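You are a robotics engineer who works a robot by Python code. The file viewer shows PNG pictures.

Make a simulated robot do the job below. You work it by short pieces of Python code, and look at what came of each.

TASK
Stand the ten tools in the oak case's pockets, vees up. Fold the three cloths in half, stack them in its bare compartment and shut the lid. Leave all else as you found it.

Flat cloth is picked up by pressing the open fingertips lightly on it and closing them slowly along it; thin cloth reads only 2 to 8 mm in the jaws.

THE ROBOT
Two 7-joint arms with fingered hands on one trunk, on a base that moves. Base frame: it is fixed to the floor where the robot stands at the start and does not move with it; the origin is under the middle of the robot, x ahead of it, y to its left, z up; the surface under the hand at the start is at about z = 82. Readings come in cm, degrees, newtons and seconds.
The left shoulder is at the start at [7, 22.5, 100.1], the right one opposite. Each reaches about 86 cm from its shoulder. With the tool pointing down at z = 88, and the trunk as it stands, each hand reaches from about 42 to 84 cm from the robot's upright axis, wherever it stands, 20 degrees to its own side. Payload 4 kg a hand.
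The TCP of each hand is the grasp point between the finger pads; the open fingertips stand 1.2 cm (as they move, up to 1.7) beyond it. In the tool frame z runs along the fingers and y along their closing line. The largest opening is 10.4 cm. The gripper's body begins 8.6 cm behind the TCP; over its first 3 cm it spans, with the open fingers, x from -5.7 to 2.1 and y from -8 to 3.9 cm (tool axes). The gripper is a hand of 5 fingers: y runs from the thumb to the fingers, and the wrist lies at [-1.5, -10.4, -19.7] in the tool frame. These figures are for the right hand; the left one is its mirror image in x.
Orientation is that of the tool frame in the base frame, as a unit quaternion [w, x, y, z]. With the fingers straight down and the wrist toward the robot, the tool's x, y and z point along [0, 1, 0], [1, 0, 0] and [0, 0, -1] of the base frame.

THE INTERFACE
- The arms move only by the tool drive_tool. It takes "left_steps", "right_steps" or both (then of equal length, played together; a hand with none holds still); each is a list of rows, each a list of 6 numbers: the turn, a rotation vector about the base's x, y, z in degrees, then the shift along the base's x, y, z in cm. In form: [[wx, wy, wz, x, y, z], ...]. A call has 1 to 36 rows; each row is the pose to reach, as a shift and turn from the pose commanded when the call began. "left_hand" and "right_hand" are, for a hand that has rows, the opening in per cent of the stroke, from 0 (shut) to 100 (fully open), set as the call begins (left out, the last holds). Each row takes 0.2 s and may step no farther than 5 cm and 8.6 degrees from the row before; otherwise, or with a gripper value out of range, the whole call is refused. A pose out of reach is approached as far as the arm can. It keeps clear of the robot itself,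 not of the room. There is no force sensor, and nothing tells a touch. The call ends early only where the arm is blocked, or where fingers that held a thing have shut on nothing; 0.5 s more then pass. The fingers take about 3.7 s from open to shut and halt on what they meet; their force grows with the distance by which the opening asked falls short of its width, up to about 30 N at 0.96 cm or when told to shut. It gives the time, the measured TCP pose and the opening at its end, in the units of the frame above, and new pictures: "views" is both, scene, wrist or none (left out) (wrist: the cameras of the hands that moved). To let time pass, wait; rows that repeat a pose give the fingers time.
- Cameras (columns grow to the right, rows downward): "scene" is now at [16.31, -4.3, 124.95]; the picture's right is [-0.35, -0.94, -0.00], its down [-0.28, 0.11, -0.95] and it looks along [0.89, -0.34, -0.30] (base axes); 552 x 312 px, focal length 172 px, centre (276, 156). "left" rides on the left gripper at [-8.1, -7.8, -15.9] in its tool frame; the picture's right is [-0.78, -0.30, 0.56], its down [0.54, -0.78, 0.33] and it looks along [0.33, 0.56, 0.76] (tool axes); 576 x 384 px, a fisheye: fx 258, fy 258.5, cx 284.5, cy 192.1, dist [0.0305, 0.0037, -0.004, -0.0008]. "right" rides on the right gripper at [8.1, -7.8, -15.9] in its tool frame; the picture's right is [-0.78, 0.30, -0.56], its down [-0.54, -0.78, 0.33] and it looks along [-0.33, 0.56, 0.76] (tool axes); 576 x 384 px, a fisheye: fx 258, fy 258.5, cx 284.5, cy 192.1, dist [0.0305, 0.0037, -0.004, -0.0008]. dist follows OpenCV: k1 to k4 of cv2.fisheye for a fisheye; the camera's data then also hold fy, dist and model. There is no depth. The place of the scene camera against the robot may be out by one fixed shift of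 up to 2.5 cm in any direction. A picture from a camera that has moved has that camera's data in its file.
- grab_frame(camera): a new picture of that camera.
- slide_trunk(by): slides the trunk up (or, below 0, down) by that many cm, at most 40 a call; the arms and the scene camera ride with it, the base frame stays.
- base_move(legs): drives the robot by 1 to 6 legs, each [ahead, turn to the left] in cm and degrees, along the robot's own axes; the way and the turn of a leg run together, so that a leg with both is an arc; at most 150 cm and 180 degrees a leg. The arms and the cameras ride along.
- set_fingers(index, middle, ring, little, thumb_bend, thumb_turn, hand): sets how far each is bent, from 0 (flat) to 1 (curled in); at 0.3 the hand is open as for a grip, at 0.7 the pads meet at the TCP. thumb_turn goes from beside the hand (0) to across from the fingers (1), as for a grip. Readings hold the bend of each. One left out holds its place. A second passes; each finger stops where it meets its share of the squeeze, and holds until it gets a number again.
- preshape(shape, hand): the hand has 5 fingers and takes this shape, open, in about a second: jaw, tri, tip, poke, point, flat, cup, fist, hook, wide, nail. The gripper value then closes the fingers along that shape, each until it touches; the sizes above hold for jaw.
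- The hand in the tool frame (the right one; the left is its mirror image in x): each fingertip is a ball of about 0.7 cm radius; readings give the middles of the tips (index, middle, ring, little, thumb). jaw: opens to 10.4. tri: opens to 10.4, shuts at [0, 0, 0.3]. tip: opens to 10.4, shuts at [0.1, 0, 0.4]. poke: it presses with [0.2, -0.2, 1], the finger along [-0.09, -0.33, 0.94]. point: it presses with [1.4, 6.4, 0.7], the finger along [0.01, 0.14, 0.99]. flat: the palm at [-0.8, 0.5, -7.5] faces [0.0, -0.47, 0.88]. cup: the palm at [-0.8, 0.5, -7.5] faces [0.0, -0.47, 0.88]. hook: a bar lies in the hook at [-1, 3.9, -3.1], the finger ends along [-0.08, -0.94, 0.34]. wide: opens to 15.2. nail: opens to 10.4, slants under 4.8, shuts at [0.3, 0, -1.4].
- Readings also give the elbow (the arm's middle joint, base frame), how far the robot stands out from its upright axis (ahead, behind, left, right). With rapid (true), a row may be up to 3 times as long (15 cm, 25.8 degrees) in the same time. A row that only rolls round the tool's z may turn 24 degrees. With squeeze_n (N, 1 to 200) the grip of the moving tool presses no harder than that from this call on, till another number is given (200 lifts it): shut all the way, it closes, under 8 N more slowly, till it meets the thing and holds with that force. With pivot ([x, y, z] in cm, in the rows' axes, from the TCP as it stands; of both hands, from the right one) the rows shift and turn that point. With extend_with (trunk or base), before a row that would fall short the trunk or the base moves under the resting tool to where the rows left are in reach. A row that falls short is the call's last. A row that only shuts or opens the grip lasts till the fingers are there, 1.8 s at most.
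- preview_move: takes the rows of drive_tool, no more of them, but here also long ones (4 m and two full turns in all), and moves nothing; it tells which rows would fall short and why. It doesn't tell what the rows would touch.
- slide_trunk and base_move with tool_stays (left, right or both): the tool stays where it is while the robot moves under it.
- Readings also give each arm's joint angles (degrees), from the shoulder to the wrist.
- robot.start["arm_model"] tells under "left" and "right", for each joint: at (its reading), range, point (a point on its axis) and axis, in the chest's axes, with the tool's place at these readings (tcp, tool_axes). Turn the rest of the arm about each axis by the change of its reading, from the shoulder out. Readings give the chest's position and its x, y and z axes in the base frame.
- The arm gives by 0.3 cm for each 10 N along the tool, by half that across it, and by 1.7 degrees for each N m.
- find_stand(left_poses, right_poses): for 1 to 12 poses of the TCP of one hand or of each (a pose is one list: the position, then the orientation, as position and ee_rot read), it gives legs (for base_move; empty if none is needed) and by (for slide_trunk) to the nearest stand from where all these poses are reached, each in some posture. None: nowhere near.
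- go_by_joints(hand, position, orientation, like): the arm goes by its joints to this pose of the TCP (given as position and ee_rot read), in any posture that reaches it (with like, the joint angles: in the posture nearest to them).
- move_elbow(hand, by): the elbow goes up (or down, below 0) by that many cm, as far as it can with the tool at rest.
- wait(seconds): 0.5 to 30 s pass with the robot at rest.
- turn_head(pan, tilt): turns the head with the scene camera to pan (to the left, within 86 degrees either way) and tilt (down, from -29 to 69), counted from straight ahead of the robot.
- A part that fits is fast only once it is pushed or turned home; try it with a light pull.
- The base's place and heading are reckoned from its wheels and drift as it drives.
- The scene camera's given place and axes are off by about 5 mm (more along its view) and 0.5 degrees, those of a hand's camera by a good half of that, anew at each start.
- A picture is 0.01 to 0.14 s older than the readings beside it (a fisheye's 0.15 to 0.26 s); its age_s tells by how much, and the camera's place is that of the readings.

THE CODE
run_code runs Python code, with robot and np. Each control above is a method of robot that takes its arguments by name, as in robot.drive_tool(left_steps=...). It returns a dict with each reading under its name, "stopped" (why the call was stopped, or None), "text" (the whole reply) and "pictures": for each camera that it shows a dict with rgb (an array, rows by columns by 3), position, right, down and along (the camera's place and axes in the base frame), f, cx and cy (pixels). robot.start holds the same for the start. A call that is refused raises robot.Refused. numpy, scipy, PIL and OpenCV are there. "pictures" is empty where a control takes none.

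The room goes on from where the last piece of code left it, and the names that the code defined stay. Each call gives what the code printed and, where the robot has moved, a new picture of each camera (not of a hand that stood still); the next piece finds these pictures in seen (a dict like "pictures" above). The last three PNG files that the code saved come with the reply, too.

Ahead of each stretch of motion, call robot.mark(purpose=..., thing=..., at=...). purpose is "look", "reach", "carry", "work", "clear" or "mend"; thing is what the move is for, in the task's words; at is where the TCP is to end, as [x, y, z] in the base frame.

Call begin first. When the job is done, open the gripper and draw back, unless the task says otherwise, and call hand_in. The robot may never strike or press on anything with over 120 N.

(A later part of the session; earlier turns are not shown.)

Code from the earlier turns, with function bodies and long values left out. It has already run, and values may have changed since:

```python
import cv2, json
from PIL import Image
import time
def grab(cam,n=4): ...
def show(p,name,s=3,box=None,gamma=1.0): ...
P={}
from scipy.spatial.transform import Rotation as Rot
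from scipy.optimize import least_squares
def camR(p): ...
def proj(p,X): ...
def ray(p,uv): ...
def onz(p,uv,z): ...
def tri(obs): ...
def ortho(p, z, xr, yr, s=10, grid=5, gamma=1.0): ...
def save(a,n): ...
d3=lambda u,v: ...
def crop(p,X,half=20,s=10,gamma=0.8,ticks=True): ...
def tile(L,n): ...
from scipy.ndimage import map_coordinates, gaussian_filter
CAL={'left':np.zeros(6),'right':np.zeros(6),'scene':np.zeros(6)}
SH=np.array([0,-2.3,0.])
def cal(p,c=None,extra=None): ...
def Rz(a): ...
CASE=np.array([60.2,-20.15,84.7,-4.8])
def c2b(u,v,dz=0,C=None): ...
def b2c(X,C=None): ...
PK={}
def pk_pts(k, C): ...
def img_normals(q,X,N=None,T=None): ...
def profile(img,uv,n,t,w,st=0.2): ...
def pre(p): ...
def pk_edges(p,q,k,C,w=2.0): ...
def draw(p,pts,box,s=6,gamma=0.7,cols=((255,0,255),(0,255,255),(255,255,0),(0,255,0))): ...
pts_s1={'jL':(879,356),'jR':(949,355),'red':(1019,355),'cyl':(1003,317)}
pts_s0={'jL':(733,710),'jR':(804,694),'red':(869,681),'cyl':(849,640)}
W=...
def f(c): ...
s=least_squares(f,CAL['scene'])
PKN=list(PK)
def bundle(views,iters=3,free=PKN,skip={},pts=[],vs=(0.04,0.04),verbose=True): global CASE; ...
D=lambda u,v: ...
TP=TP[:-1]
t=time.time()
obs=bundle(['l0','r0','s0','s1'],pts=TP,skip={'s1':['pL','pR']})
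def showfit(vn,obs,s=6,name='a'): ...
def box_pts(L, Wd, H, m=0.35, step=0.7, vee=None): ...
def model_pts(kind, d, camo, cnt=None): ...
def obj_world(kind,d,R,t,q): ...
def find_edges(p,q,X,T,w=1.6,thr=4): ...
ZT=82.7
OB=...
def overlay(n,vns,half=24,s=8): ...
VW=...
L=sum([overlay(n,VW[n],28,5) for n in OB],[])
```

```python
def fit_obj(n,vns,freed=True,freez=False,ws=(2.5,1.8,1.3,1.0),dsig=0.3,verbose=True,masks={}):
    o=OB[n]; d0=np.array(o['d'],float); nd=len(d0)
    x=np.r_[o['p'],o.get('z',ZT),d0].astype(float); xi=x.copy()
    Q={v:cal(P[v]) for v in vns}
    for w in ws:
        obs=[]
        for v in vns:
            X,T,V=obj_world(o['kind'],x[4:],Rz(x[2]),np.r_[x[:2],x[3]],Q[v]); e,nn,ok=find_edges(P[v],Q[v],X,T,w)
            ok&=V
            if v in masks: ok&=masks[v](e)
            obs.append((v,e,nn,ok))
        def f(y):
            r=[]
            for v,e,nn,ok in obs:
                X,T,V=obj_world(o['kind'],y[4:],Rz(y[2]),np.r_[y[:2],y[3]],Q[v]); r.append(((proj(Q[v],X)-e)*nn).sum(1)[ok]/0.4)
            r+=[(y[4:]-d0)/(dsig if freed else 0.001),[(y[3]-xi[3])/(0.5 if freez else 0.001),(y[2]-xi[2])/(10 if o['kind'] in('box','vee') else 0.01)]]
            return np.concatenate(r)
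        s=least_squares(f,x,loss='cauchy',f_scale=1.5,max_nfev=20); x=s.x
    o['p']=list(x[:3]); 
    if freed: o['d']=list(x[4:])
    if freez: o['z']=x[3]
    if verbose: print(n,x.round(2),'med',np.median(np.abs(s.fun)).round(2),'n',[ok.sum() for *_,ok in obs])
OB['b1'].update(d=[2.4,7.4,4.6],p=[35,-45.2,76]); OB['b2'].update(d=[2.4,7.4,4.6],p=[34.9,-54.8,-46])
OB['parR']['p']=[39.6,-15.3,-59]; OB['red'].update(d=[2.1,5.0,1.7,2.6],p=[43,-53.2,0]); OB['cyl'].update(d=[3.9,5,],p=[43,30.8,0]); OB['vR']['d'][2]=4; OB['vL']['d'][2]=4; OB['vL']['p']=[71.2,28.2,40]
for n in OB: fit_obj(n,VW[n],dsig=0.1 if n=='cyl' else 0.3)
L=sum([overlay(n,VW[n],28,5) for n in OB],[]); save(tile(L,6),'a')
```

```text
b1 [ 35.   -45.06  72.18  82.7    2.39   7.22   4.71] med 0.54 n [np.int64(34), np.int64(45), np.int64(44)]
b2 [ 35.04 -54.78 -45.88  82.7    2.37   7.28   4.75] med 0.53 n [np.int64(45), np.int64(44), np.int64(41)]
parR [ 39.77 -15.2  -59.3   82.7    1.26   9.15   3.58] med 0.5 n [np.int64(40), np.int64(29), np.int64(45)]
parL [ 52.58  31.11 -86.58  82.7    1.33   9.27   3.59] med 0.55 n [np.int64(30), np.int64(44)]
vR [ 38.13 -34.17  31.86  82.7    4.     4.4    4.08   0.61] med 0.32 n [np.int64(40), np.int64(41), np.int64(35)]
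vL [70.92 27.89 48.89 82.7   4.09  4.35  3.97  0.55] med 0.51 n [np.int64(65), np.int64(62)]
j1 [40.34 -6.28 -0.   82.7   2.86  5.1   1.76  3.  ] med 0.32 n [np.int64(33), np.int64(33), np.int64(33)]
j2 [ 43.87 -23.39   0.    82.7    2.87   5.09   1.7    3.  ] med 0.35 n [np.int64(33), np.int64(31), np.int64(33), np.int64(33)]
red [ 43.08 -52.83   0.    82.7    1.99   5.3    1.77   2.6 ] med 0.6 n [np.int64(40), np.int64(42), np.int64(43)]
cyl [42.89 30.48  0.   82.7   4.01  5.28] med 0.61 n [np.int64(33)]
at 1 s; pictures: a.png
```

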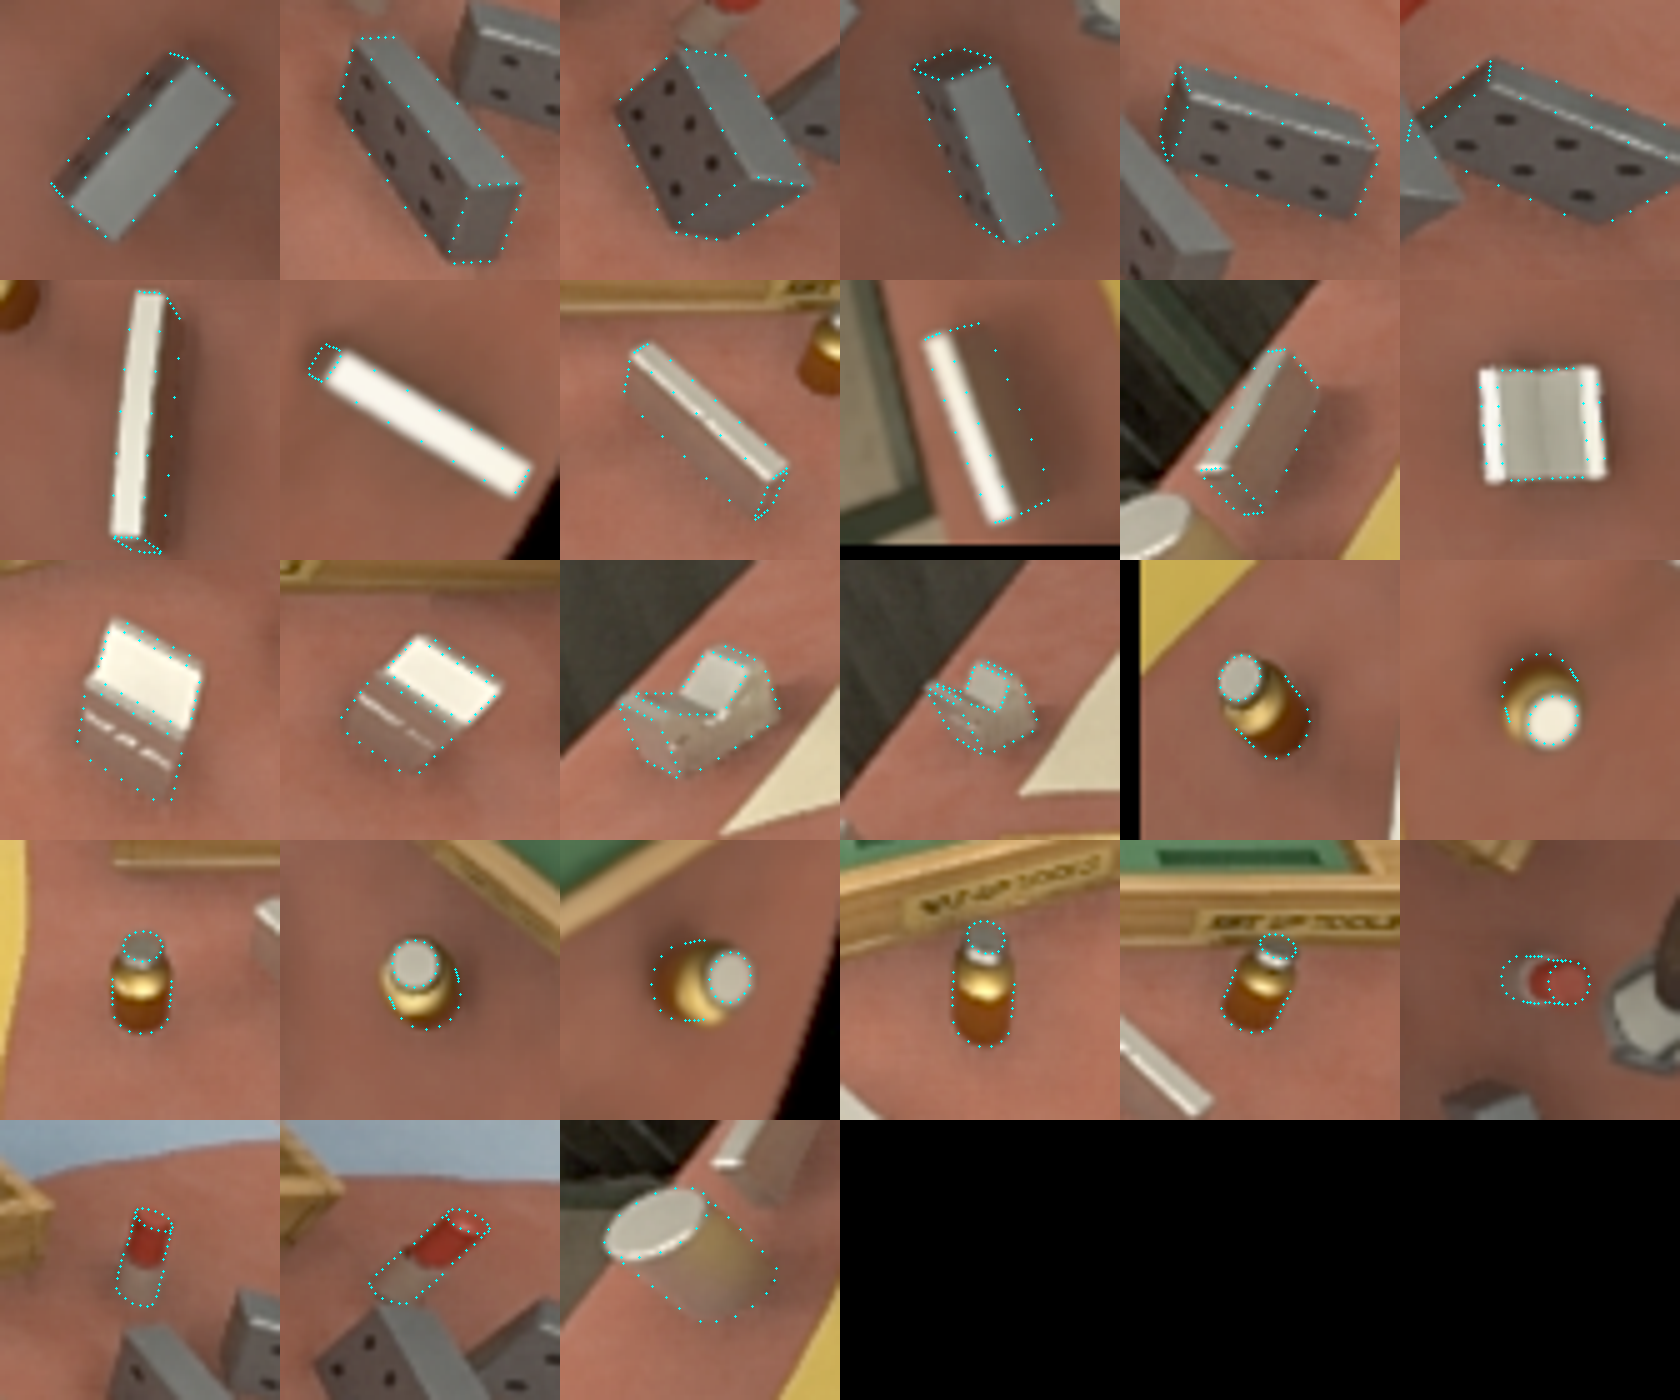

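```python
AM=robot.start['arm_model']
def fk(h,q):
    m=AM[h]; R=np.eye(3); t=np.zeros(3); pts=[]; axs=[]
    for i in range(7):
        a=np.array(m['axis'][i]); a=a/np.linalg.norm(a); p=np.array(m['point'][i])
        pts.append(R@p+t); axs.append(R@a)
        th=np.radians(q[i]-m['at'][i]); K=np.array([[0,-a[2],a[1]],[a[2],0,-a[0]],[-a[1],a[0],0]])
        Ri=np.eye(3)+np.sin(th)*K+(1-np.cos(th))*K@K
        t=R@(p-Ri@p)+t; R=R@Ri
    return R@np.array(m['tcp'])+t, R@np.array(m['tool_axes']).T, np.array(pts), np.array(axs)
R0=np.array([[0,1,0],[1,0,0],[0,0,-1.]])
def Rt(yaw,pitch=0,roll=0):
    # yaw about z; pitch>0 leans the fingers forward (away from the wrist side); roll about the heading
    return Rz(yaw)@Rot.from_euler('y',-pitch,degrees=True).as_matrix()@Rot.from_euler('x',roll,degrees=True).as_matrix()@R0
def ik(h,p,R,q0,chest=(0,0,100.08),hd=0,it=60,center=0.0):
    B=Rz(hd); p=B.T@(np.array(p)-chest); R=B.T@R
    q=np.array(q0,float); rg=np.array(AM[h]['range']); mid=rg.mean(1); half=(rg[:,1]-rg[:,0])/2
    for k in range(it):
        x,Rq,pts,axs=fk(h,q); e=np.r_[p-x,30*Rot.from_matrix(R@Rq.T).as_rotvec()]
        J=np.vstack([np.cross(axs,x-pts).T,30*axs.T])
        Jp=J.T@np.linalg.inv(J@J.T+1.0*np.eye(6))
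        u=(q-mid)/half; g=-0.15*u**7-center*u
        dq=Jp@e+(np.eye(7)-Jp@J)@g
        dq*=min(1,0.2/(np.abs(dq).max()+1e-9))
        q=np.clip(q+np.degrees(dq),rg[:,0]+1,rg[:,1]-1)
    x,Rq,pts,axs=fk(h,q); e=np.r_[p-x,30*Rot.from_matrix(R@Rq.T).as_rotvec()]
    return q,np.linalg.norm(e),B@pts[3]+chest
ST=robot.start
def seq(h,L,q,chest=(0,0,100.08),hd=0):
    x,R,_,_=fk(h,q); x=Rz(hd)@x+chest; R=Rz(hd)@R
    for n,p,yaw in L:
        R1=Rt(*np.atleast_1d(yaw)); rv=Rot.from_matrix(R1@R.T).as_rotvec()
        for s in np.linspace(0.1,1,10): q,e,el=ik(h,x+s*(np.array(p)-x),Rot.from_rotvec(s*rv).as_matrix()@R,q,chest,hd,it=8 if s<1 else 40)
        x=np.array(p,float); R=R1; print(h,n,q.round(0),'err %.1f'%e,'elbow',el.round(0))
    return q
for cz in(100,115):
    print(cz)
    seq('right',[('b1',(35,-45,86),72),('bL',(74.3,-15.2,87),-4.7),('b2',(35,-55,86),-46),('bR',(73.4,-26.5,87),-4.7),('vR',(38,-34,86),32),('pvR',(67.4,-20.6,87),-4.7),('red',(43,-53,86),-20),('pred',(59.4,-27.4,87),0),('j2',(44,-23,86),45),('parR',(40,-15,86),121),('parR',(40,-15,86),-59),('ppR',(53,-25,87),-4.7)],ST['right_joint angles'],(0,0,cz))
    seq('left',[('vL',(71,28,86),-41),('vL',(71,28,86),49),('pvL',(68,-13,87),-4.7),('cyl',(43,30.5,86),-20),('pcyl',(66.8,-28,87),-45),('parL',(52.5,31,86),-86),('ppL',(54,-13,87),-4.7),('j1',(40,-6,86),-45)],ST['left_joint angles'],(0,0,cz))
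```

```text
100
right b1 [101. 101. -89. 104. 125. -87. -66.] err 0.0 elbow [  3. -55.  99.]
right bL [ 95.  22. -87.  59.  66. -70.  45.] err 0.0 elbow [ 38. -33. 103.]
right b2 [ 89. 112. -77. 125.  65. -80.  60.] err 0.0 elbow [ -4. -54. 101.]
right bR [ 91.  35. -78.  64.  64. -70.  34.] err 0.0 elbow [ 35. -40. 101.]
right vR [ 83. 101. -71. 132.  99. -61.  -0.] err 0.0 elbow [  3. -55. 101.]
right pvR [ 91.  38. -80.  84.  61. -77.  51.] err 0.0 elbow [ 34. -41. 101.]
right red [ 86. 102. -76. 113.  75. -67.  34.] err 0.0 elbow [  2. -55. 101.]
right pred [ 89.  57. -77. 103.  66. -76.  46.] err 0.0 elbow [ 26. -49. 100.]
right j2 [ 85.  75. -72. 126.  92. -64.   7.] err 0.0 elbow [ 17. -54. 100.]
right parR [ 83.  52. -70. 110. 123. -87. -60.] err 0.0 elbow [ 29. -47.  98.]
right parR [ 122.   30. -109.  130.   93. -105. -171.] err 19.4 elbow [ 32. -37. 115.]
right ppR [ 151.   63. -146.  121.   78.  -53. -171.] err 67.9 elbow [ 16. -51. 113.]
left vL [  87.   36.  -67.   50.  -88.   71. -171.] err 20.7 elbow [35. 40. 99.]
left vL [ 103.   29. -105.   64. -113.   84.  -95.] err 0.0 elbow [ 36.  37. 106.]
left pvL [ 101.  -12.  -97.   43. -106.   68. -124.] err 0.0 elbow [ 38.  14. 106.]
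left cyl [ 101.   87.  -89.  131.  -97.   65. -153.] err 0.0 elbow [ 10.  55. 101.]
left pcyl [  96.  -22.  -86.    7.  -87.   56. -171.] err 20.2 elbow [ 37.   8. 103.]
left parL [  64.   46.  -31.   78.  -84.  105. -171.] err 35.1 elbow [29. 46. 91.]
left ppL [ 107.   -1.  -98.   85. -109.   79.  -95.] err 0.0 elbow [ 39.  20. 109.]
left j1 [ 108.   22.  -96.  123. -109.   62. -115.] err 0.0 elbow [ 37.  33. 110.]
115
right b1 [  85.   99. -103.  103.  126.  -63.  -83.] err 0.0 elbow [  4. -55. 115.]
right bL [ 79.  22. -84.  59.  53. -60.  50.] err 0.0 elbow [ 38. -33. 109.]
right b2 [ 58. 109. -85. 123.  42. -52.  86.] err 0.0 elbow [ -0. -54. 120.]
right bR [ 73.  34. -73.  63.  53. -59.  37.] err 0.0 elbow [ 34. -39. 107.]
right vR [ 51.  98. -74. 130.  76. -32.   4.] err 0.0 elbow [  5. -55. 117.]
right pvR [ 68.  37. -70.  83.  43. -69.  51.] err 0.0 elbow [ 33. -41. 105.]
right red [ 47. 100. -70. 111.  56. -39.  53.] err 0.0 elbow [  5. -55. 118.]
right pred [ 60.  55. -66. 102.  47. -66.  48.] err 0.0 elbow [ 25. -49. 106.]
right j2 [ 53.  74. -68. 125.  71. -48.   6.] err 0.0 elbow [ 16. -54. 109.]
right parR [ 62.  51. -71. 108. 107. -78. -70.] err 0.0 elbow [ 27. -47. 105.]
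right parR [ 121.    8. -140.  128.   82.  -74. -171.] err 10.2 elbow [ 36. -26. 130.]
right ppR [ 155.   12. -146.  143.  -20.  -26. -171.] err 45.6 elbow [ 22. -28. 144.]
left vL [  73.   34.  -67.   46.  -87.   58. -171.] err 24.8 elbow [ 34.  40. 107.]
left vL [  88.   28. -106.   62. -122.   74.  -86.] err 0.0 elbow [ 37.  36. 114.]
left pvL [  86.  -13. -102.   42. -117.   58. -117.] err 0.0 elbow [ 39.  13. 112.]
left cyl [  77.   86.  -96.  129. -125.   44. -143.] err 0.0 elbow [ 11.  55. 114.]
left pcyl [  80.  -22.  -92.    5.  -92.   44. -171.] err 22.3 elbow [ 36.   8. 110.]
left parL [  52.   47.  -41.   73.  -84.   88. -171.] err 42.3 elbow [ 26.  46. 102.]
left ppL [  91.   -3. -105.   84. -126.   73.  -87.] err 0.0 elbow [ 40.  19. 115.]
left j1 [  86.   21. -105.  122. -137.   61. -109.] err 0.0 elbow [ 38.  32. 113.]
at 1 s; pictures: none, as the robot has not moved
```

```python
Q={v:cal(P[v]) for v in P}
def T3(**o): 
    X,r=tri([(Q[k],D(*uv)) for k,uv in o.items()]); return X.round(1),b2c(X).round(1),np.abs(r).max()
print('lid top left front',T3(l0=(968,152),s0=(649,366)))
print('lid top left back',T3(l0=(932,130),s0=(647,364)))
print('lid top right',T3(r0=(1116,284),s0=(962,354)))
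print('handle right',T3(r0=(962,64),s0=(851,338)))
print('handle post foot',T3(r0=(925,86),s0=(841,357)))
print('lid bottom left',T3(l0=(1166,499),r0=(446,198),s0=(669,596),s1=(822,249)))
print('case near left top',T3(l0=(1366,921),r0=(149,444),s0=(672,812),s1=(823,418)))
print('case near right top',T3(r0=(660,838),s0=(1124,695),s1=(1310,413)))
print('case far right top',T3(l0=(1622,238),r0=(832,515),s0=(965,558),s1=(1165,252)))
print('case far left top',T3(l0=(1171,508),r0=(440,205),s0=(669,603),s1=(822,254)))
print('divider near',T3(l0=(1701,695),r0=(448,670),s0=(957,729),s1=(1096,403)))
print('divider far',T3(l0=(1477,356),r0=(657,404),s0=(860,583),s1=(1026,263)))
print('hinge L',T3(l0=(1264,450),r0=(508,256),s1=(888,251)))
print('blue nl',T3(r0=(726,800),s1=(1272,401)) , 'blue nr',T3(r0=(944,951),s0=(1272,654),s1=(1531,413)), 'blue fr',T3(s0=(1129,562),s1=(1380,289)))
def q2R(q): return Rot.from_quat([q[1],q[2],q[3],q[0]]).as_matrix()
def R2q(R): x,y,z,w=Rot.from_matrix(R).as_quat(); return [w,x,y,z]
LAST=robot.start
CMD={h:[np.array(ST[h+'_position'],float),R0.copy()] for h in('left','right')}
def pose(h,r=None):
    r=r or LAST; return np.array(r[h+'_position'],float),q2R(r[h+'_ee_rot'])
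def ypr(R):
    a=Rot.from_matrix(R@R0.T).as_euler('ZYX',degrees=True); return np.array([a[0],-a[1],a[2]])
def dense(p0,Ra,wps,rad=4.0):
    # polyline in (position, rotation vector chain) with rounded corners
    Ps=[np.array(p0,float)]+[np.array(w[0],float) for w in wps]; Rs=[Ra]+[w[1] for w in wps]
    Ls=[max(np.linalg.norm(Ps[i+1]-Ps[i]),np.degrees(Rot.from_matrix(Rs[i+1]@Rs[i].T).magnitude())*0.55,1e-3) for i in range(len(wps))]
    S=np.r_[0,np.cumsum(Ls)]; s=np.linspace(0,S[-1],600)
    def at(x):
        i=min(max(np.searchsorted(S,x)-1,0),len(wps)-1); f=(x-S[i])/Ls[i]
        return Ps[i]+f*(Ps[i+1]-Ps[i]), Rot.from_rotvec(f*Rot.from_matrix(Rs[i+1]@Rs[i].T).as_rotvec()).as_matrix()@Rs[i]
    def mix(a,b,f): return a[0]+f*(b[0]-a[0]), Rot.from_rotvec(f*Rot.from_matrix(b[1]@a[1].T).as_rotvec()).as_matrix()@a[1]
    out=[]
    for x in s:
        o=None
        for i in range(1,len(wps)):
            r=min(rad,0.5*Ls[i-1],0.5*Ls[i])
            if r>0 and abs(x-S[i])<r:
                f=(x-S[i]+r)/(2*r); A,B,C=at(S[i]-r),at(S[i]),at(S[i]+r); o=mix(mix(A,B,f),mix(B,C,f),f)
        out.append(o or at(x))
    return out
def timing(paths,v=4.2,w=7.8,acc=1.5,v0=0.6,v1=0.5,n=None):
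    dl=np.max([[max(np.linalg.norm(a[0]-b[0]),np.degrees(Rot.from_matrix(a[1]@b[1].T).magnitude())*v/w,1e-6) for a,b in zip(pa[1:],pa[:-1])] for pa in paths],axis=0)
    s=np.r_[0,np.cumsum(dl)]; m=(s[1:]+s[:-1])/2
    sp=np.minimum(v,np.minimum(np.sqrt(v0**2+2*acc*m),np.sqrt(v1**2+2*acc*(s[-1]-m))))
    t=np.r_[0,np.cumsum(dl/sp)]; N=max(int(np.ceil(t[-1])),1,n or 1)
    return [int(round(np.interp(t[-1]*k/N,t,np.arange(len(t))))) for k in range(1,N+1)]
def rows_of(h,poses):
    p0,Ra=CMD[h]; return [[*np.degrees(Rot.from_matrix(R@Ra.T).as_rotvec()).round(3).tolist(),*(p-p0).round(3).tolist()] for p,R in poses]
def plan(W,rad=4.0,**kw):
    paths={h:dense(*CMD[h],w,rad) for h,w in W.items()}; idx=timing(list(paths.values()),**kw)
    return {h:[pa[i] for i in idx] for h,pa in paths.items()}
def report(r,hs):
    for h in hs:
        p,R=pose(h,r); print(h,'t',r['time'],'pos',p.round(2),'err',(p-CMD[h][0]).round(2),'ypr',ypr(R).round(1),'open',r[h+'_opening'],'q',np.round(r[h+'_joint angles']),'elb',r[h+'_elbow'])
    if r['stopped']: print('STOPPED:',r['stopped']); print(r['text'][:600])
def run(PS,hand={},quiet=False,**kw):
    global LAST
    N=len(next(iter(PS.values()))); k=int(np.ceil(N/36)); cuts=np.linspace(0,N,k+1).astype(int)
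    for a,b in zip(cuts[:-1],cuts[1:]):
        args={h+'_steps':rows_of(h,ps[a:b]) for h,ps in PS.items()}
        if a==0: args.update({h+'_hand':float(o) for h,o in hand.items()})
        r=robot.drive_tool(**args,**kw); LAST=r
        for h,ps in PS.items(): CMD[h]=[ps[b-1][0].copy(),ps[b-1][1].copy()]
        if r['stopped']:
            report(r,PS)
            for h in PS: CMD[h]=list(pose(h,r))
            raise RuntimeError('stopped: '+str(r['stopped']))
    if not quiet: report(r,PS)
    return r
def move(h,wps,op=None,sq=None,hold=0,quiet=False,**kw):
    PS=plan({h:wps},**kw); PS[h]+=[PS[h][-1]]*hold
    return run(PS,{h:op} if op is not None else {},quiet=quiet,**({'squeeze_n':sq} if sq else {}))
def prev(h,wps,**kw):
    ps=plan({h:wps},**kw)[h]
    if len(ps)>36: ps=[ps[int(i)] for i in np.linspace(0,len(ps)-1,36)]
    r=robot.preview_move(**{h+'_steps':rows_of(h,ps)}); print(len(ps),r['text'][:500]); return r
def prevL(h,wps):
    r=robot.preview_move(**{h+'_steps':rows_of(h,[(np.array(p,float),R) for p,R in wps])}); print(r['text'].split('fingertips at')[0][:700]); return r
prevL('right',[((35,-45,95),Rt(72)),((35,-45,86),Rt(72)),((35,-45,96),Rt(72)),((74.3,-15.2,95),Rt(-4.7)),((74.3,-15.2,87),Rt(-4.7))])
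prevL('right',[((45,-10,98),Rt(45)),((43,30.5,95),Rt(90)),((43,30.5,86),Rt(90))])
prevL('right',[((45,-20,98),Rt(-30)),((40,-15,86),Rt(-59))])
prevL('right',[((38,-34,98),Rt(60)),((38,-34,86),Rt(122)),((67.4,-20.6,87),Rt(85))])
prevL('left',[((71,28,86),Rt(-41))])
prevL('left',[((52.5,31,86),Rt(93)),((54,-13,87),Rt(-4.7))])
```

```text
lid top left front (array([ 84.7,  -9. , 117.7]), array([23.7, 13. , 32.1]), np.float64(1.2))
lid top left back (array([ 88.4,  -8.7, 117.6]), array([27.4, 13.6, 32. ]), np.float64(0.4))
lid top right (array([ 82.3, -52. , 117.9]), array([ 24.8, -30.1,  32.3]), np.float64(0.3))
handle right (array([ 85.2, -35.5, 120.5]), array([ 26.3, -13.4,  35. ]), np.float64(1.1))
handle post foot (array([ 86.1, -34.6, 117.7]), array([ 27.1, -12.4,  32.1]), np.float64(0.4))
lid bottom left (array([81. , -8.2, 87.9]), array([19.9, 13.5,  2.3]), np.float64(0.7))
case near left top (array([49.9, -5.8, 87.2]), array([-11.2,  13.4,   1.6]), np.float64(0.6))
case near right top (array([ 46.5, -49.1,  87.4]), array([-11.1, -30.1,   1.8]), np.float64(0.5))
case far right top (array([ 76.6, -51.4,  87.7]), array([ 19.1, -29.9,   2.2]), np.float64(1.7))
case far left top (array([80.4, -8.1, 87.4]), array([19.3, 13.5,  1.8]), np.float64(0.7))
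divider near (array([ 49.4, -31.4,  86.9]), array([ -9.6, -12.2,   1.3]), np.float64(1.9))
divider far (array([ 76.5, -33.7,  87. ]), array([ 17.6, -12.3,   1.4]), np.float64(0.3))
hinge L (array([ 79.7, -16.2,  87.8]), array([19.3,  5.4,  2.2]), np.float64(0.7))
blue nl (array([ 52.9, -54. ,  82.3]), array([ -4.3, -34.5,  -3.2]), np.float64(2.1)) blue nr (array([ 48.8, -78.4,  82.7]), array([ -6.4, -59.1,  -2.9]), np.float64(0.6)) blue fr (array([ 74. , -83.7,  82.2]), array([ 19.1, -62.3,  -3.4]), np.float64(0.1))
every row is in reach
right 
every row is in reach
right 
every row is in reach
right 
every row is in reach
right 
left hand would fall short: row 1 (row 1: joint 7 at its end (1 is at the shoulder); short by 15.7 cm and 14.0 degrees; another posture of the arm reaches the last pose; with extend_with the robot looks for a place from which the rows are in reach)
left 
every row is in reach
left
at 1 s; pictures: scene
```

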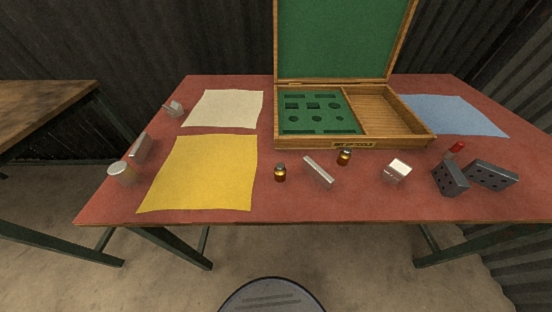

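```python
def snap(name,cam,n=3):
    p=grab(cam,n); p['cam']=cam
    if cam!='scene': p['tool']=pose(cam)
    P[name]=p; return p
robot.mark(purpose='reach',thing='first drilled block',at=[35,-45.1,86.2])
LAST=robot.preshape(shape='tri',hand='right'); print(LAST['right_bend'],LAST['right_fingertips'],LAST['right_opening'])
r=move('right',[((35,-45.1,101),Rt(72)),((35,-45.1,94),Rt(72))],op=55)
print(r['right_bend'],r['right_fingertips'],r['chest position'])
snap('r1','right'); show(P['r1'],'a',2.5,gamma=0.8)
```

```text
[0.31, 0.3, 0.93, 0.91, 0.3, 0.97] [[0.71, 5.84, 0.3], [-0.91, 5.89, 0.41], [-2.56, -0.73, -5.14], [-3.61, -0.87, -5.38], [-0.07, -5.96, 0.27]] 10.22
right t 5.4 pos [ 34.97 -45.06  93.95] err [-0.03  0.04 -0.05] ypr [72.1 -0.3  0.2] open 5.64 q [ 136.   96. -107.  100.  125. -101.  -55.] elb [6.2, -55.5, 98.5]
[0.48, 0.48, 0.95, 0.96, 0.49, 1.0] [[0.9, 3.6, 0.34], [-0.86, 3.56, 0.38], [-2.53, -0.66, -5.46], [-3.71, -0.81, -6.19], [-0.02, -3.56, 0.27]] [0.01, 0.0, 100.11]
at 5 s; pictures: scene, right, a.png
```

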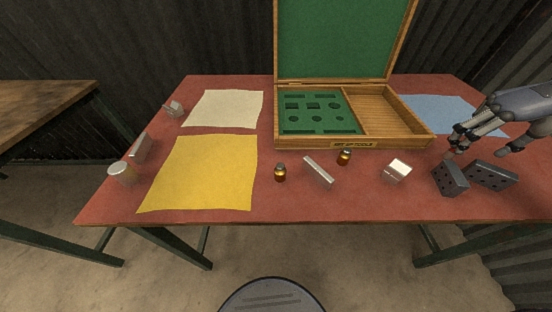

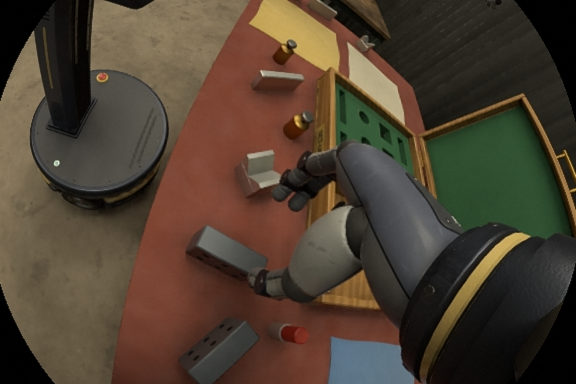

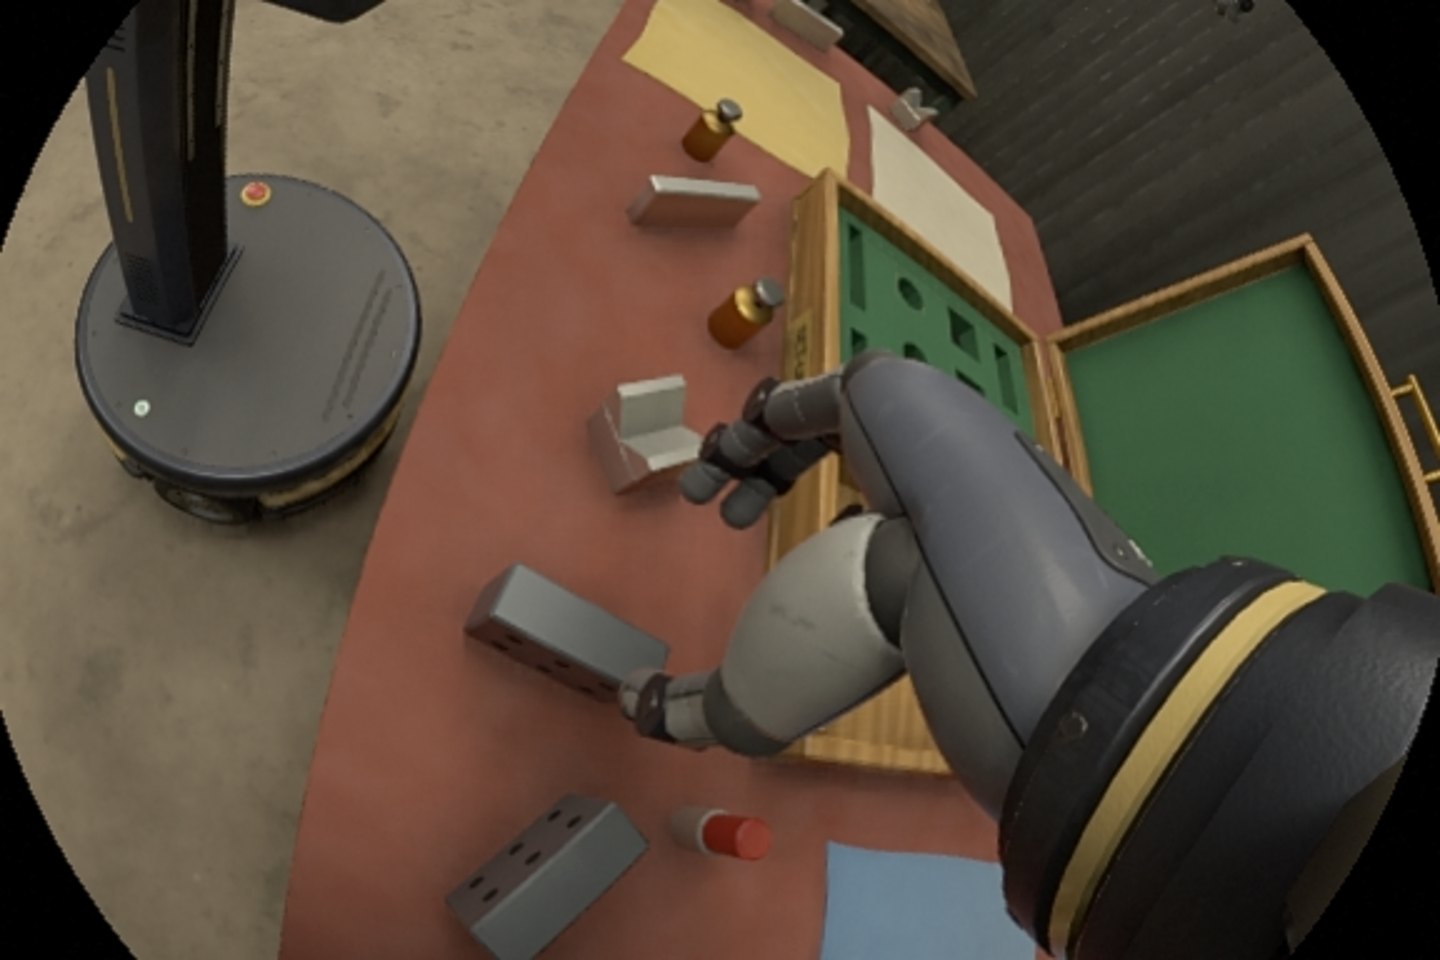

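```python
def handmask(p):
    if p['cam']=='scene': return None
    if 'mask' in p: return p['mask']
    m=np.zeros((384,576),np.uint8)
    poly=np.array([(334,150),(345,138),(372,140),(420,168),(465,222),(576,225),(576,384),(400,384),(395,335),(360,290),(300,305),(283,280),(290,240),(320,208),(335,200),(328,180)])
    if p['cam']=='left': poly=np.stack([569-poly[:,0],poly[:,1]],1)
    cv2.fillPoly(m,[poly.astype(np.int32)],1)
    if 'tips' in p:
        t,R=p['tool']; q=cal(p); sx=1 if p['cam']=='right' else -1
        base=[(0.9,4.2,-3.5),(-1.0,4.2,-3.5),(-2.6,3,-6),(-3.7,3,-6),(0,-4.5,-3.0)]
        for tip,b in zip(p['tips'],base):
            b=np.array(b)*[sx,1,1]; tip=np.array(tip); b[1]=0.5*b[1]+0.5*(tip[1]+np.sign(b[1])*1.5)
            a=proj(q,t+R@tip); c=proj(q,t+R@b); cv2.line(m,tuple(a.astype(int).tolist()),tuple(c.astype(int).tolist()),1,26)
            e=(340,165) if b[1]>0 else (300,280)
            if sx<0: e=(569-e[0],e[1])
            cv2.line(m,tuple(c.astype(int).tolist()),e,1,30)
    yy,xx=np.mgrid[:384,:576]; m[np.hypot(xx-284.5,yy-192)>290]=1
    p['mask']=m; return m
def unmasked(p,e):
    m=handmask(p)
    if m is None: return np.ones(len(e),bool)
    u=np.clip(e[:,0].astype(int),0,575); v=np.clip(e[:,1].astype(int),0,383); return m[v,u]==0
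def snap(name,cam,n=3):
    p=grab(cam,n); p['cam']=cam
    if cam!='scene': p['tool']=pose(cam); p['tips']=LAST[cam+'_fingertips']
    P[name]=p; return p
P['r1']['tips']=LAST['right_fingertips']
def gn(params,blocks,priors,iters=6,fs=1.5):
    keys=list(params); idx={}; n=0
    for k in keys: idx[k]=slice(n,n+len(params[k])); n+=len(params[k])
    for it in range(iters):
        H=np.zeros((n,n)); g=np.zeros(n); allr=[]
        for ks,f in blocks:
            a=[params[k] for k in ks]; r=f(*a)
            if len(r)==0: continue
            w=1/(1+(r/fs)**2); cols=[]; ii=[]
            for j,k in enumerate(ks):
                for i in range(len(a[j])):
                    b=list(a); b[j]=a[j].copy(); b[j][i]+=1e-4; cols.append((f(*b)-r)/1e-4); ii.append(idx[k].start+i)
            J=np.array(cols).T; H[np.ix_(ii,ii)]+=J.T@(J*w[:,None]); g[ii]+=J.T@(w*r); allr.append(r)
        for k,(mu,sg) in priors.items():
            sg=np.broadcast_to(sg,params[k].shape); s=idx[k]; H[s,s]+=np.diag(1/sg**2); g[s]+=(params[k]-mu)/sg**2
        H+=np.eye(n)*1e-3; dx=-np.linalg.solve(H,g)
        for k in keys: params[k]=params[k]+dx[idx[k]]
    C=np.linalg.inv(H); return {k:np.sqrt(np.diag(C)[idx[k]]) for k in keys},np.median(np.abs(np.concatenate(allr)))
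TYPE={'b1':'blk','b2':'blk','parR':'par','parL':'par','vR':'vee','vL':'vee','j1':'jack','j2':'jack','red':'red','cyl':'cyl'}
DIM={t:np.mean([OB[n]['d'] for n in OB if TYPE[n]==t],0) for t in set(TYPE.values())}
PV={'l0':PKN,'r0':PKN,'s0':PKN,'s1':[n for n in PKN if n[0]!='p']}
def bundle2(ws=(2.0,1.3),verbose=True):
    global CASE,ZT
    views=sorted(set(PV)|{v for n in VW for v in VW[n]})
    for w in ws:
        pa={'C':CASE.copy(),'ZT':np.array([ZT])}; pr={'ZT':(82,1.0)}; bl=[]
        for k in CAL: pa[k]=CAL[k].copy(); pr[k]=(0,np.array([.3]*6) if k!='scene' else np.array([2,2,2,.5,.5,.5]))
        for v in views: pa[v]=P[v].get('extra',np.zeros(6)).copy(); pr[v]=(0,np.array([.04]*3+[.04]*3)*(2 if v[0]=='s' else 1))
        for n in PKN: pa['k'+n]=PK[n].copy()
        pr['kjR']=(0,np.array([1e-3,1e-3,100])); pr['kjL']=(0,np.array([1e-2,100,100])); pr['kred']=(0,np.array([1e-2,100,100]))
        for t in DIM: pa['d'+t]=DIM[t].copy(); pr['d'+t]=(DIM[t].copy(),0.2)
        for v,ns in PV.items():
            p=P[v]; q=cal(p)
            for n in ns:
                e,nn,ok=pk_edges(p,q,PK[n],CASE,w); ok&=unmasked(p,e)
                if ok.sum()>3: bl.append((['C','k'+n,p['cam'],v],lambda C,k,c,x,p=p,e=e,nn=nn,ok=ok:((proj(cal(p,c,x),pk_pts(k,C)[0])-e)*nn).sum(1)[ok]/0.45))
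        for n,vs in VW.items():
            o=OB[n]; pa['o'+n]=np.array(o['p'],float); pr['o'+n]=(pa['o'+n].copy(),np.array([2,2,5.]))
            for v in vs:
                p=P[v]; q=cal(p); X,T,V=obj_world(o['kind'],DIM[TYPE[n]],Rz(o['p'][2]),np.r_[o['p'][:2],ZT],q); e,nn,ok=find_edges(p,q,X,T,w); ok&=V&unmasked(p,e)
                def f(x,d,z,c,ex,p=p,e=e,nn=nn,ok=ok,kind=o['kind']):
                    q=cal(p,c,ex); return ((proj(q,obj_world(kind,d,Rz(x[2]),np.r_[x[:2],z],q)[0])-e)*nn).sum(1)[ok]/0.7
                bl.append((['o'+n,'d'+TYPE[n],'ZT',p['cam'],v],f))
        for i,(X,o) in enumerate(TP):
            pa['t%d'%i]=X.copy()
            for v,uv in o.items(): bl.append((['t%d'%i,P[v]['cam'],v],lambda X,c,x,p=P[v],uv=uv:(proj(cal(p,c,x),X)-uv)/0.7))
        sd,med=gn(pa,bl,pr,iters=4)
        CASE=pa['C']; ZT=float(pa['ZT'][0])
        for k in CAL: CAL[k]=pa[k]
        for v in views: P[v]['extra']=pa[v]
        for n in PKN: PK[n]=pa['k'+n]
        for t in DIM: DIM[t]=pa['d'+t]
        for n in OB:
            OB[n]['d']=list(DIM[TYPE[n]])
            if n in VW: OB[n]['p']=list(pa['o'+n])
        for i,t in enumerate(TP): t[0][:]=pa['t%d'%i]
    if verbose:
        print('med',round(med,2),'CASE',CASE.round(2),sd['C'].round(2),'ZT',round(ZT,2))
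        for k in CAL: print(k,CAL[k].round(2),sd[k].round(2))
        print({t:DIM[t].round(2).tolist() for t in DIM}); print({n:np.round(OB[n]['p'],2).tolist() for n in VW})
        print({n:PK[n].round(2).tolist() for n in PKN}); print({v:float(np.abs(P[v]['extra']).max().round(2)) for v in views}); print([round(t[0][2],2) for t in TP])
save(tile(sum([overlay(n,['r1'],50,4) for n in ['b1','b2','red','vR','j2','parR','j1','vL']],[]),4),'a')
```

```text
at 5 s; pictures: a.png
```

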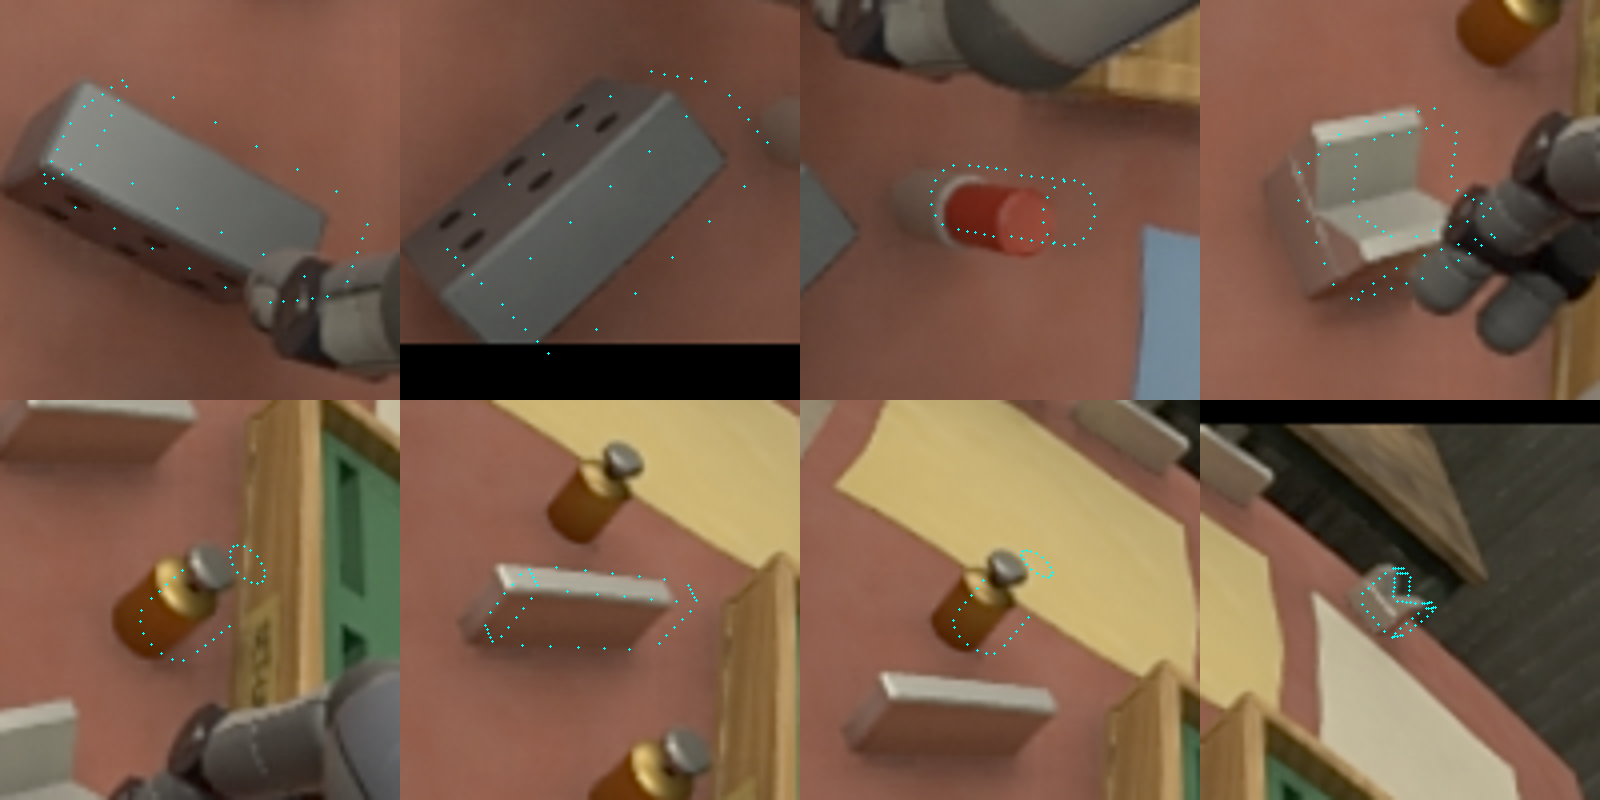

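```python
def top(n): return np.r_[OB[n]['p'][:2],ZT+(OB[n]['d'][1] if OB[n]['kind'] not in('box','vee') else OB[n]['d'][2])]
def corner(n,sx,sy,sz=1): o=OB[n]; return np.r_[o['p'][:2],ZT]+Rz(o['p'][2])@np.array([sx*o['d'][0]/2,sy*o['d'][1]/2,sz*o['d'][2]])
def align(v,L):
    p=P[v]; s=least_squares(lambda x:np.r_[np.concatenate([proj(cal(p,None,x),X)-np.array(uv) for X,uv in L]),x*0.1],np.zeros(6)); p['extra']=s.x; print(s.x.round(2),np.abs(s.fun).max())
E=lambda u,v:(u/2.5,v/2.5)
align('r1',[(top('j1'),E(729,109)),(top('j2'),E(769,293)),(top('red'),E(753,838)),(corner('b1',1,1),E(519,563)),(corner('b1',1,-1),E(669,647)),(corner('b2',1,1),E(648,846)),(c2b(*PK['jL'][:2]),E(910,292))])
for n in ['b1','b2','red','vR','j2','parR','j1','vL']: VW[n].append('r1')
PV['r1']=['jL','pL','vL','bL']
t=time.time(); bundle2(ws=(2.0,1.5,1.2)); print(time.time()-t)
save(tile(sum([overlay(n,['r1'],50,4) for n in ['b1','b2','red','vR','j2','parR','j1','vL']],[]),4),'a')
```

```text
[ 1.48 -0.16  0.   -0.03  0.42 -0.54] 0.9817130209431468
med 0.23 CASE [ 59.95 -20.22  84.52  -4.66] [0.11 0.11 0.24 0.17] ZT 81.7
left [ 0.19 -0.    0.04  0.1  -0.06 -0.02] [0.19 0.18 0.19 0.16 0.14 0.13]
right [ 0.11  0.37 -0.32 -0.04  0.12  0.13] [0.13 0.11 0.17 0.09 0.08 0.12]
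scene [ 0.36 -2.22 -0.63  0.35  0.03 -0.1 ] [0.15 0.16 0.22 0.09 0.13 0.1 ]
{'par': [1.3, 9.36, 3.61], 'blk': [2.45, 7.37, 4.78], 'jack': [2.93, 5.13, 1.75, 2.99], 'cyl': [4.05, 5.42], 'red': [2.17, 5.3, 1.84, 2.6], 'vee': [4.05, 4.38, 4.13, 0.58]}
{'b1': [34.44, -45.75, 72.86], 'b2': [34.48, -55.68, -45.93], 'parR': [39.33, -15.33, -59.23], 'parL': [52.34, 31.8, -86.92], 'vR': [37.62, -34.62, 31.09], 'vL': [70.8, 28.43, 49.65], 'j1': [39.9, -6.24, 0.0], 'j2': [43.48, -23.66, -0.0], 'red': [42.71, -53.74, -0.0], 'cyl': [42.43, 31.11, -0.0]}
{'bL': [14.1, 6.06, 2.72, 7.77], 'bR': [14.1, -5.51, 2.73, 7.76], 'vL': [7.55, 7.57, 4.21, 4.63], 'vR': [7.55, 0.02, 4.21, 4.63], 'cyl': [7.55, -7.53, 4.23], 'jL': [-0.0, 7.56, 3.2], 'jR': [0.0, 0.0, 3.22], 'red': [-0.0, -7.54, 2.39], 'pL': [-6.55, 6.35, 1.62, 9.67], 'pR': [-6.56, -5.83, 1.61, 9.65]}
{'l0': 0.0, 'r0': 0.03, 'r1': 0.02, 's0': 0.12, 's1': 0.12}
[np.float64(81.79), np.float64(81.65), np.float64(81.66), np.float64(81.56), np.float64(86.61), np.float64(86.67), np.float64(81.82)]
5.624620199203491
at 5 s; pictures: a.png
```

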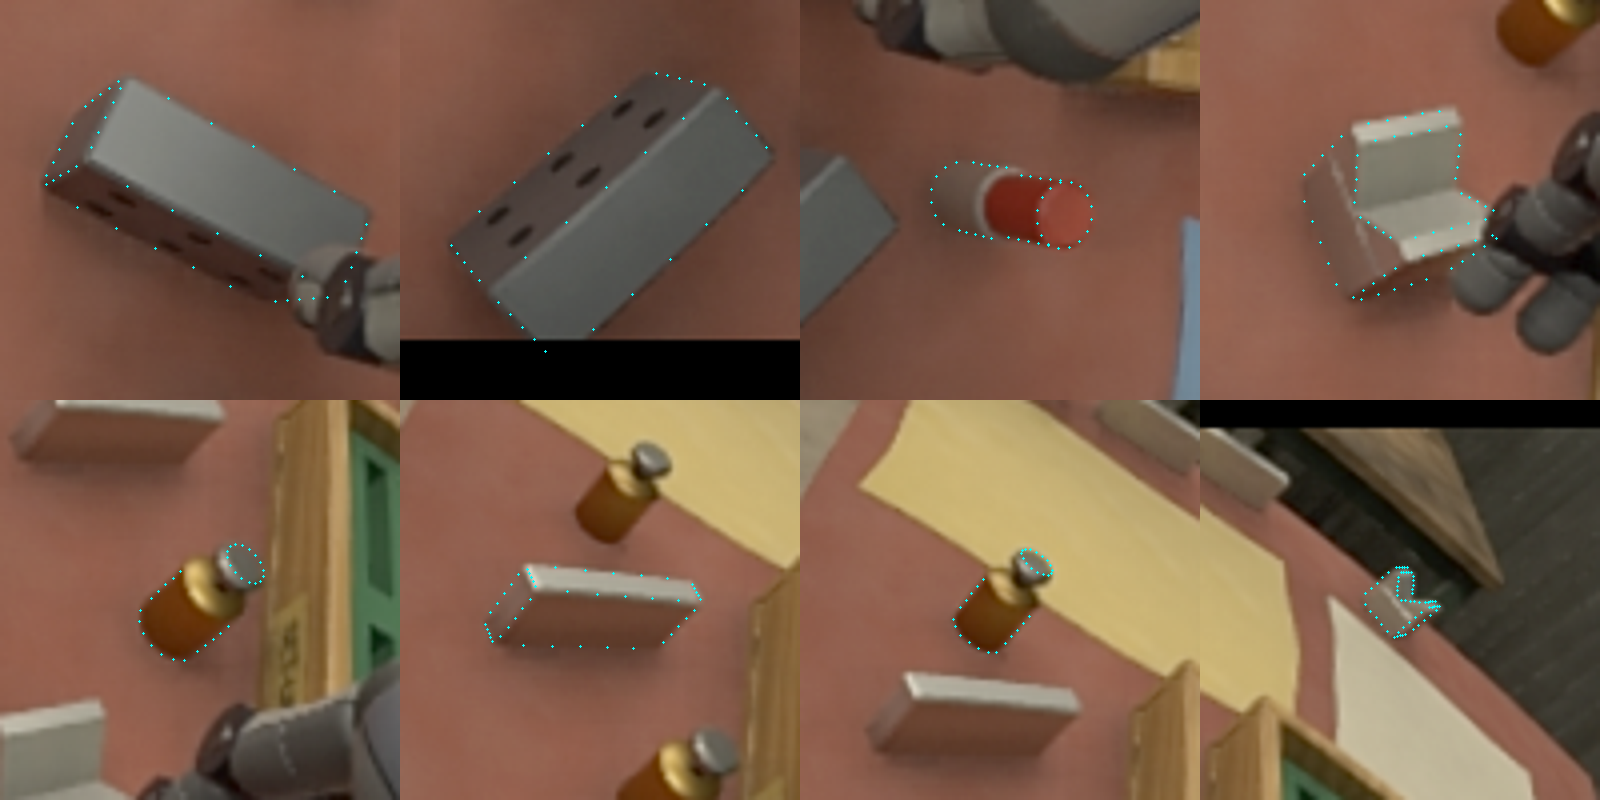

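```python
def sphere_pts(q,c,r,n=40):
    d=c-np.array(q['position']); L=np.linalg.norm(d); d/=L; a=np.cross(d,[0.3,0.2,1]); a/=np.linalg.norm(a); b=np.cross(d,a); th=np.linspace(0,2*np.pi,n,endpoint=False)
    return c+r*(np.cos(th)[:,None]*a+np.sin(th)[:,None]*b)
def tipsdraw(p,tips,tool,box,s=8,r=0.72):
    q=cal(p); t,R=tool; q0=cal(p,np.zeros(6),np.zeros(6))
    return draw(p,[np.vstack([proj(q,sphere_pts(q,t+R@np.array(x),r)) for x in tips]),np.vstack([proj(q0,sphere_pts(q0,t+R@np.array(x),r,12)) for x in tips])],box,s,gamma=0.55)
a=tipsdraw(P['r1'],[P['r1']['tips'][i] for i in(0,1,4)],P['r1']['tool'],(230,150,330,330),6)
b=tipsdraw(P['r0'],[ST['right_fingertips'][i] for i in range(5)],pose('right',ST),(230,150,330,330),6)
c=tipsdraw(P['l0'],[ST['left_fingertips'][i] for i in range(5)],pose('left',ST),(235,150,335,330),6)
save(np.hstack([a,b,c]),'a')
```

```text
at 5 s; pictures: a.png
```

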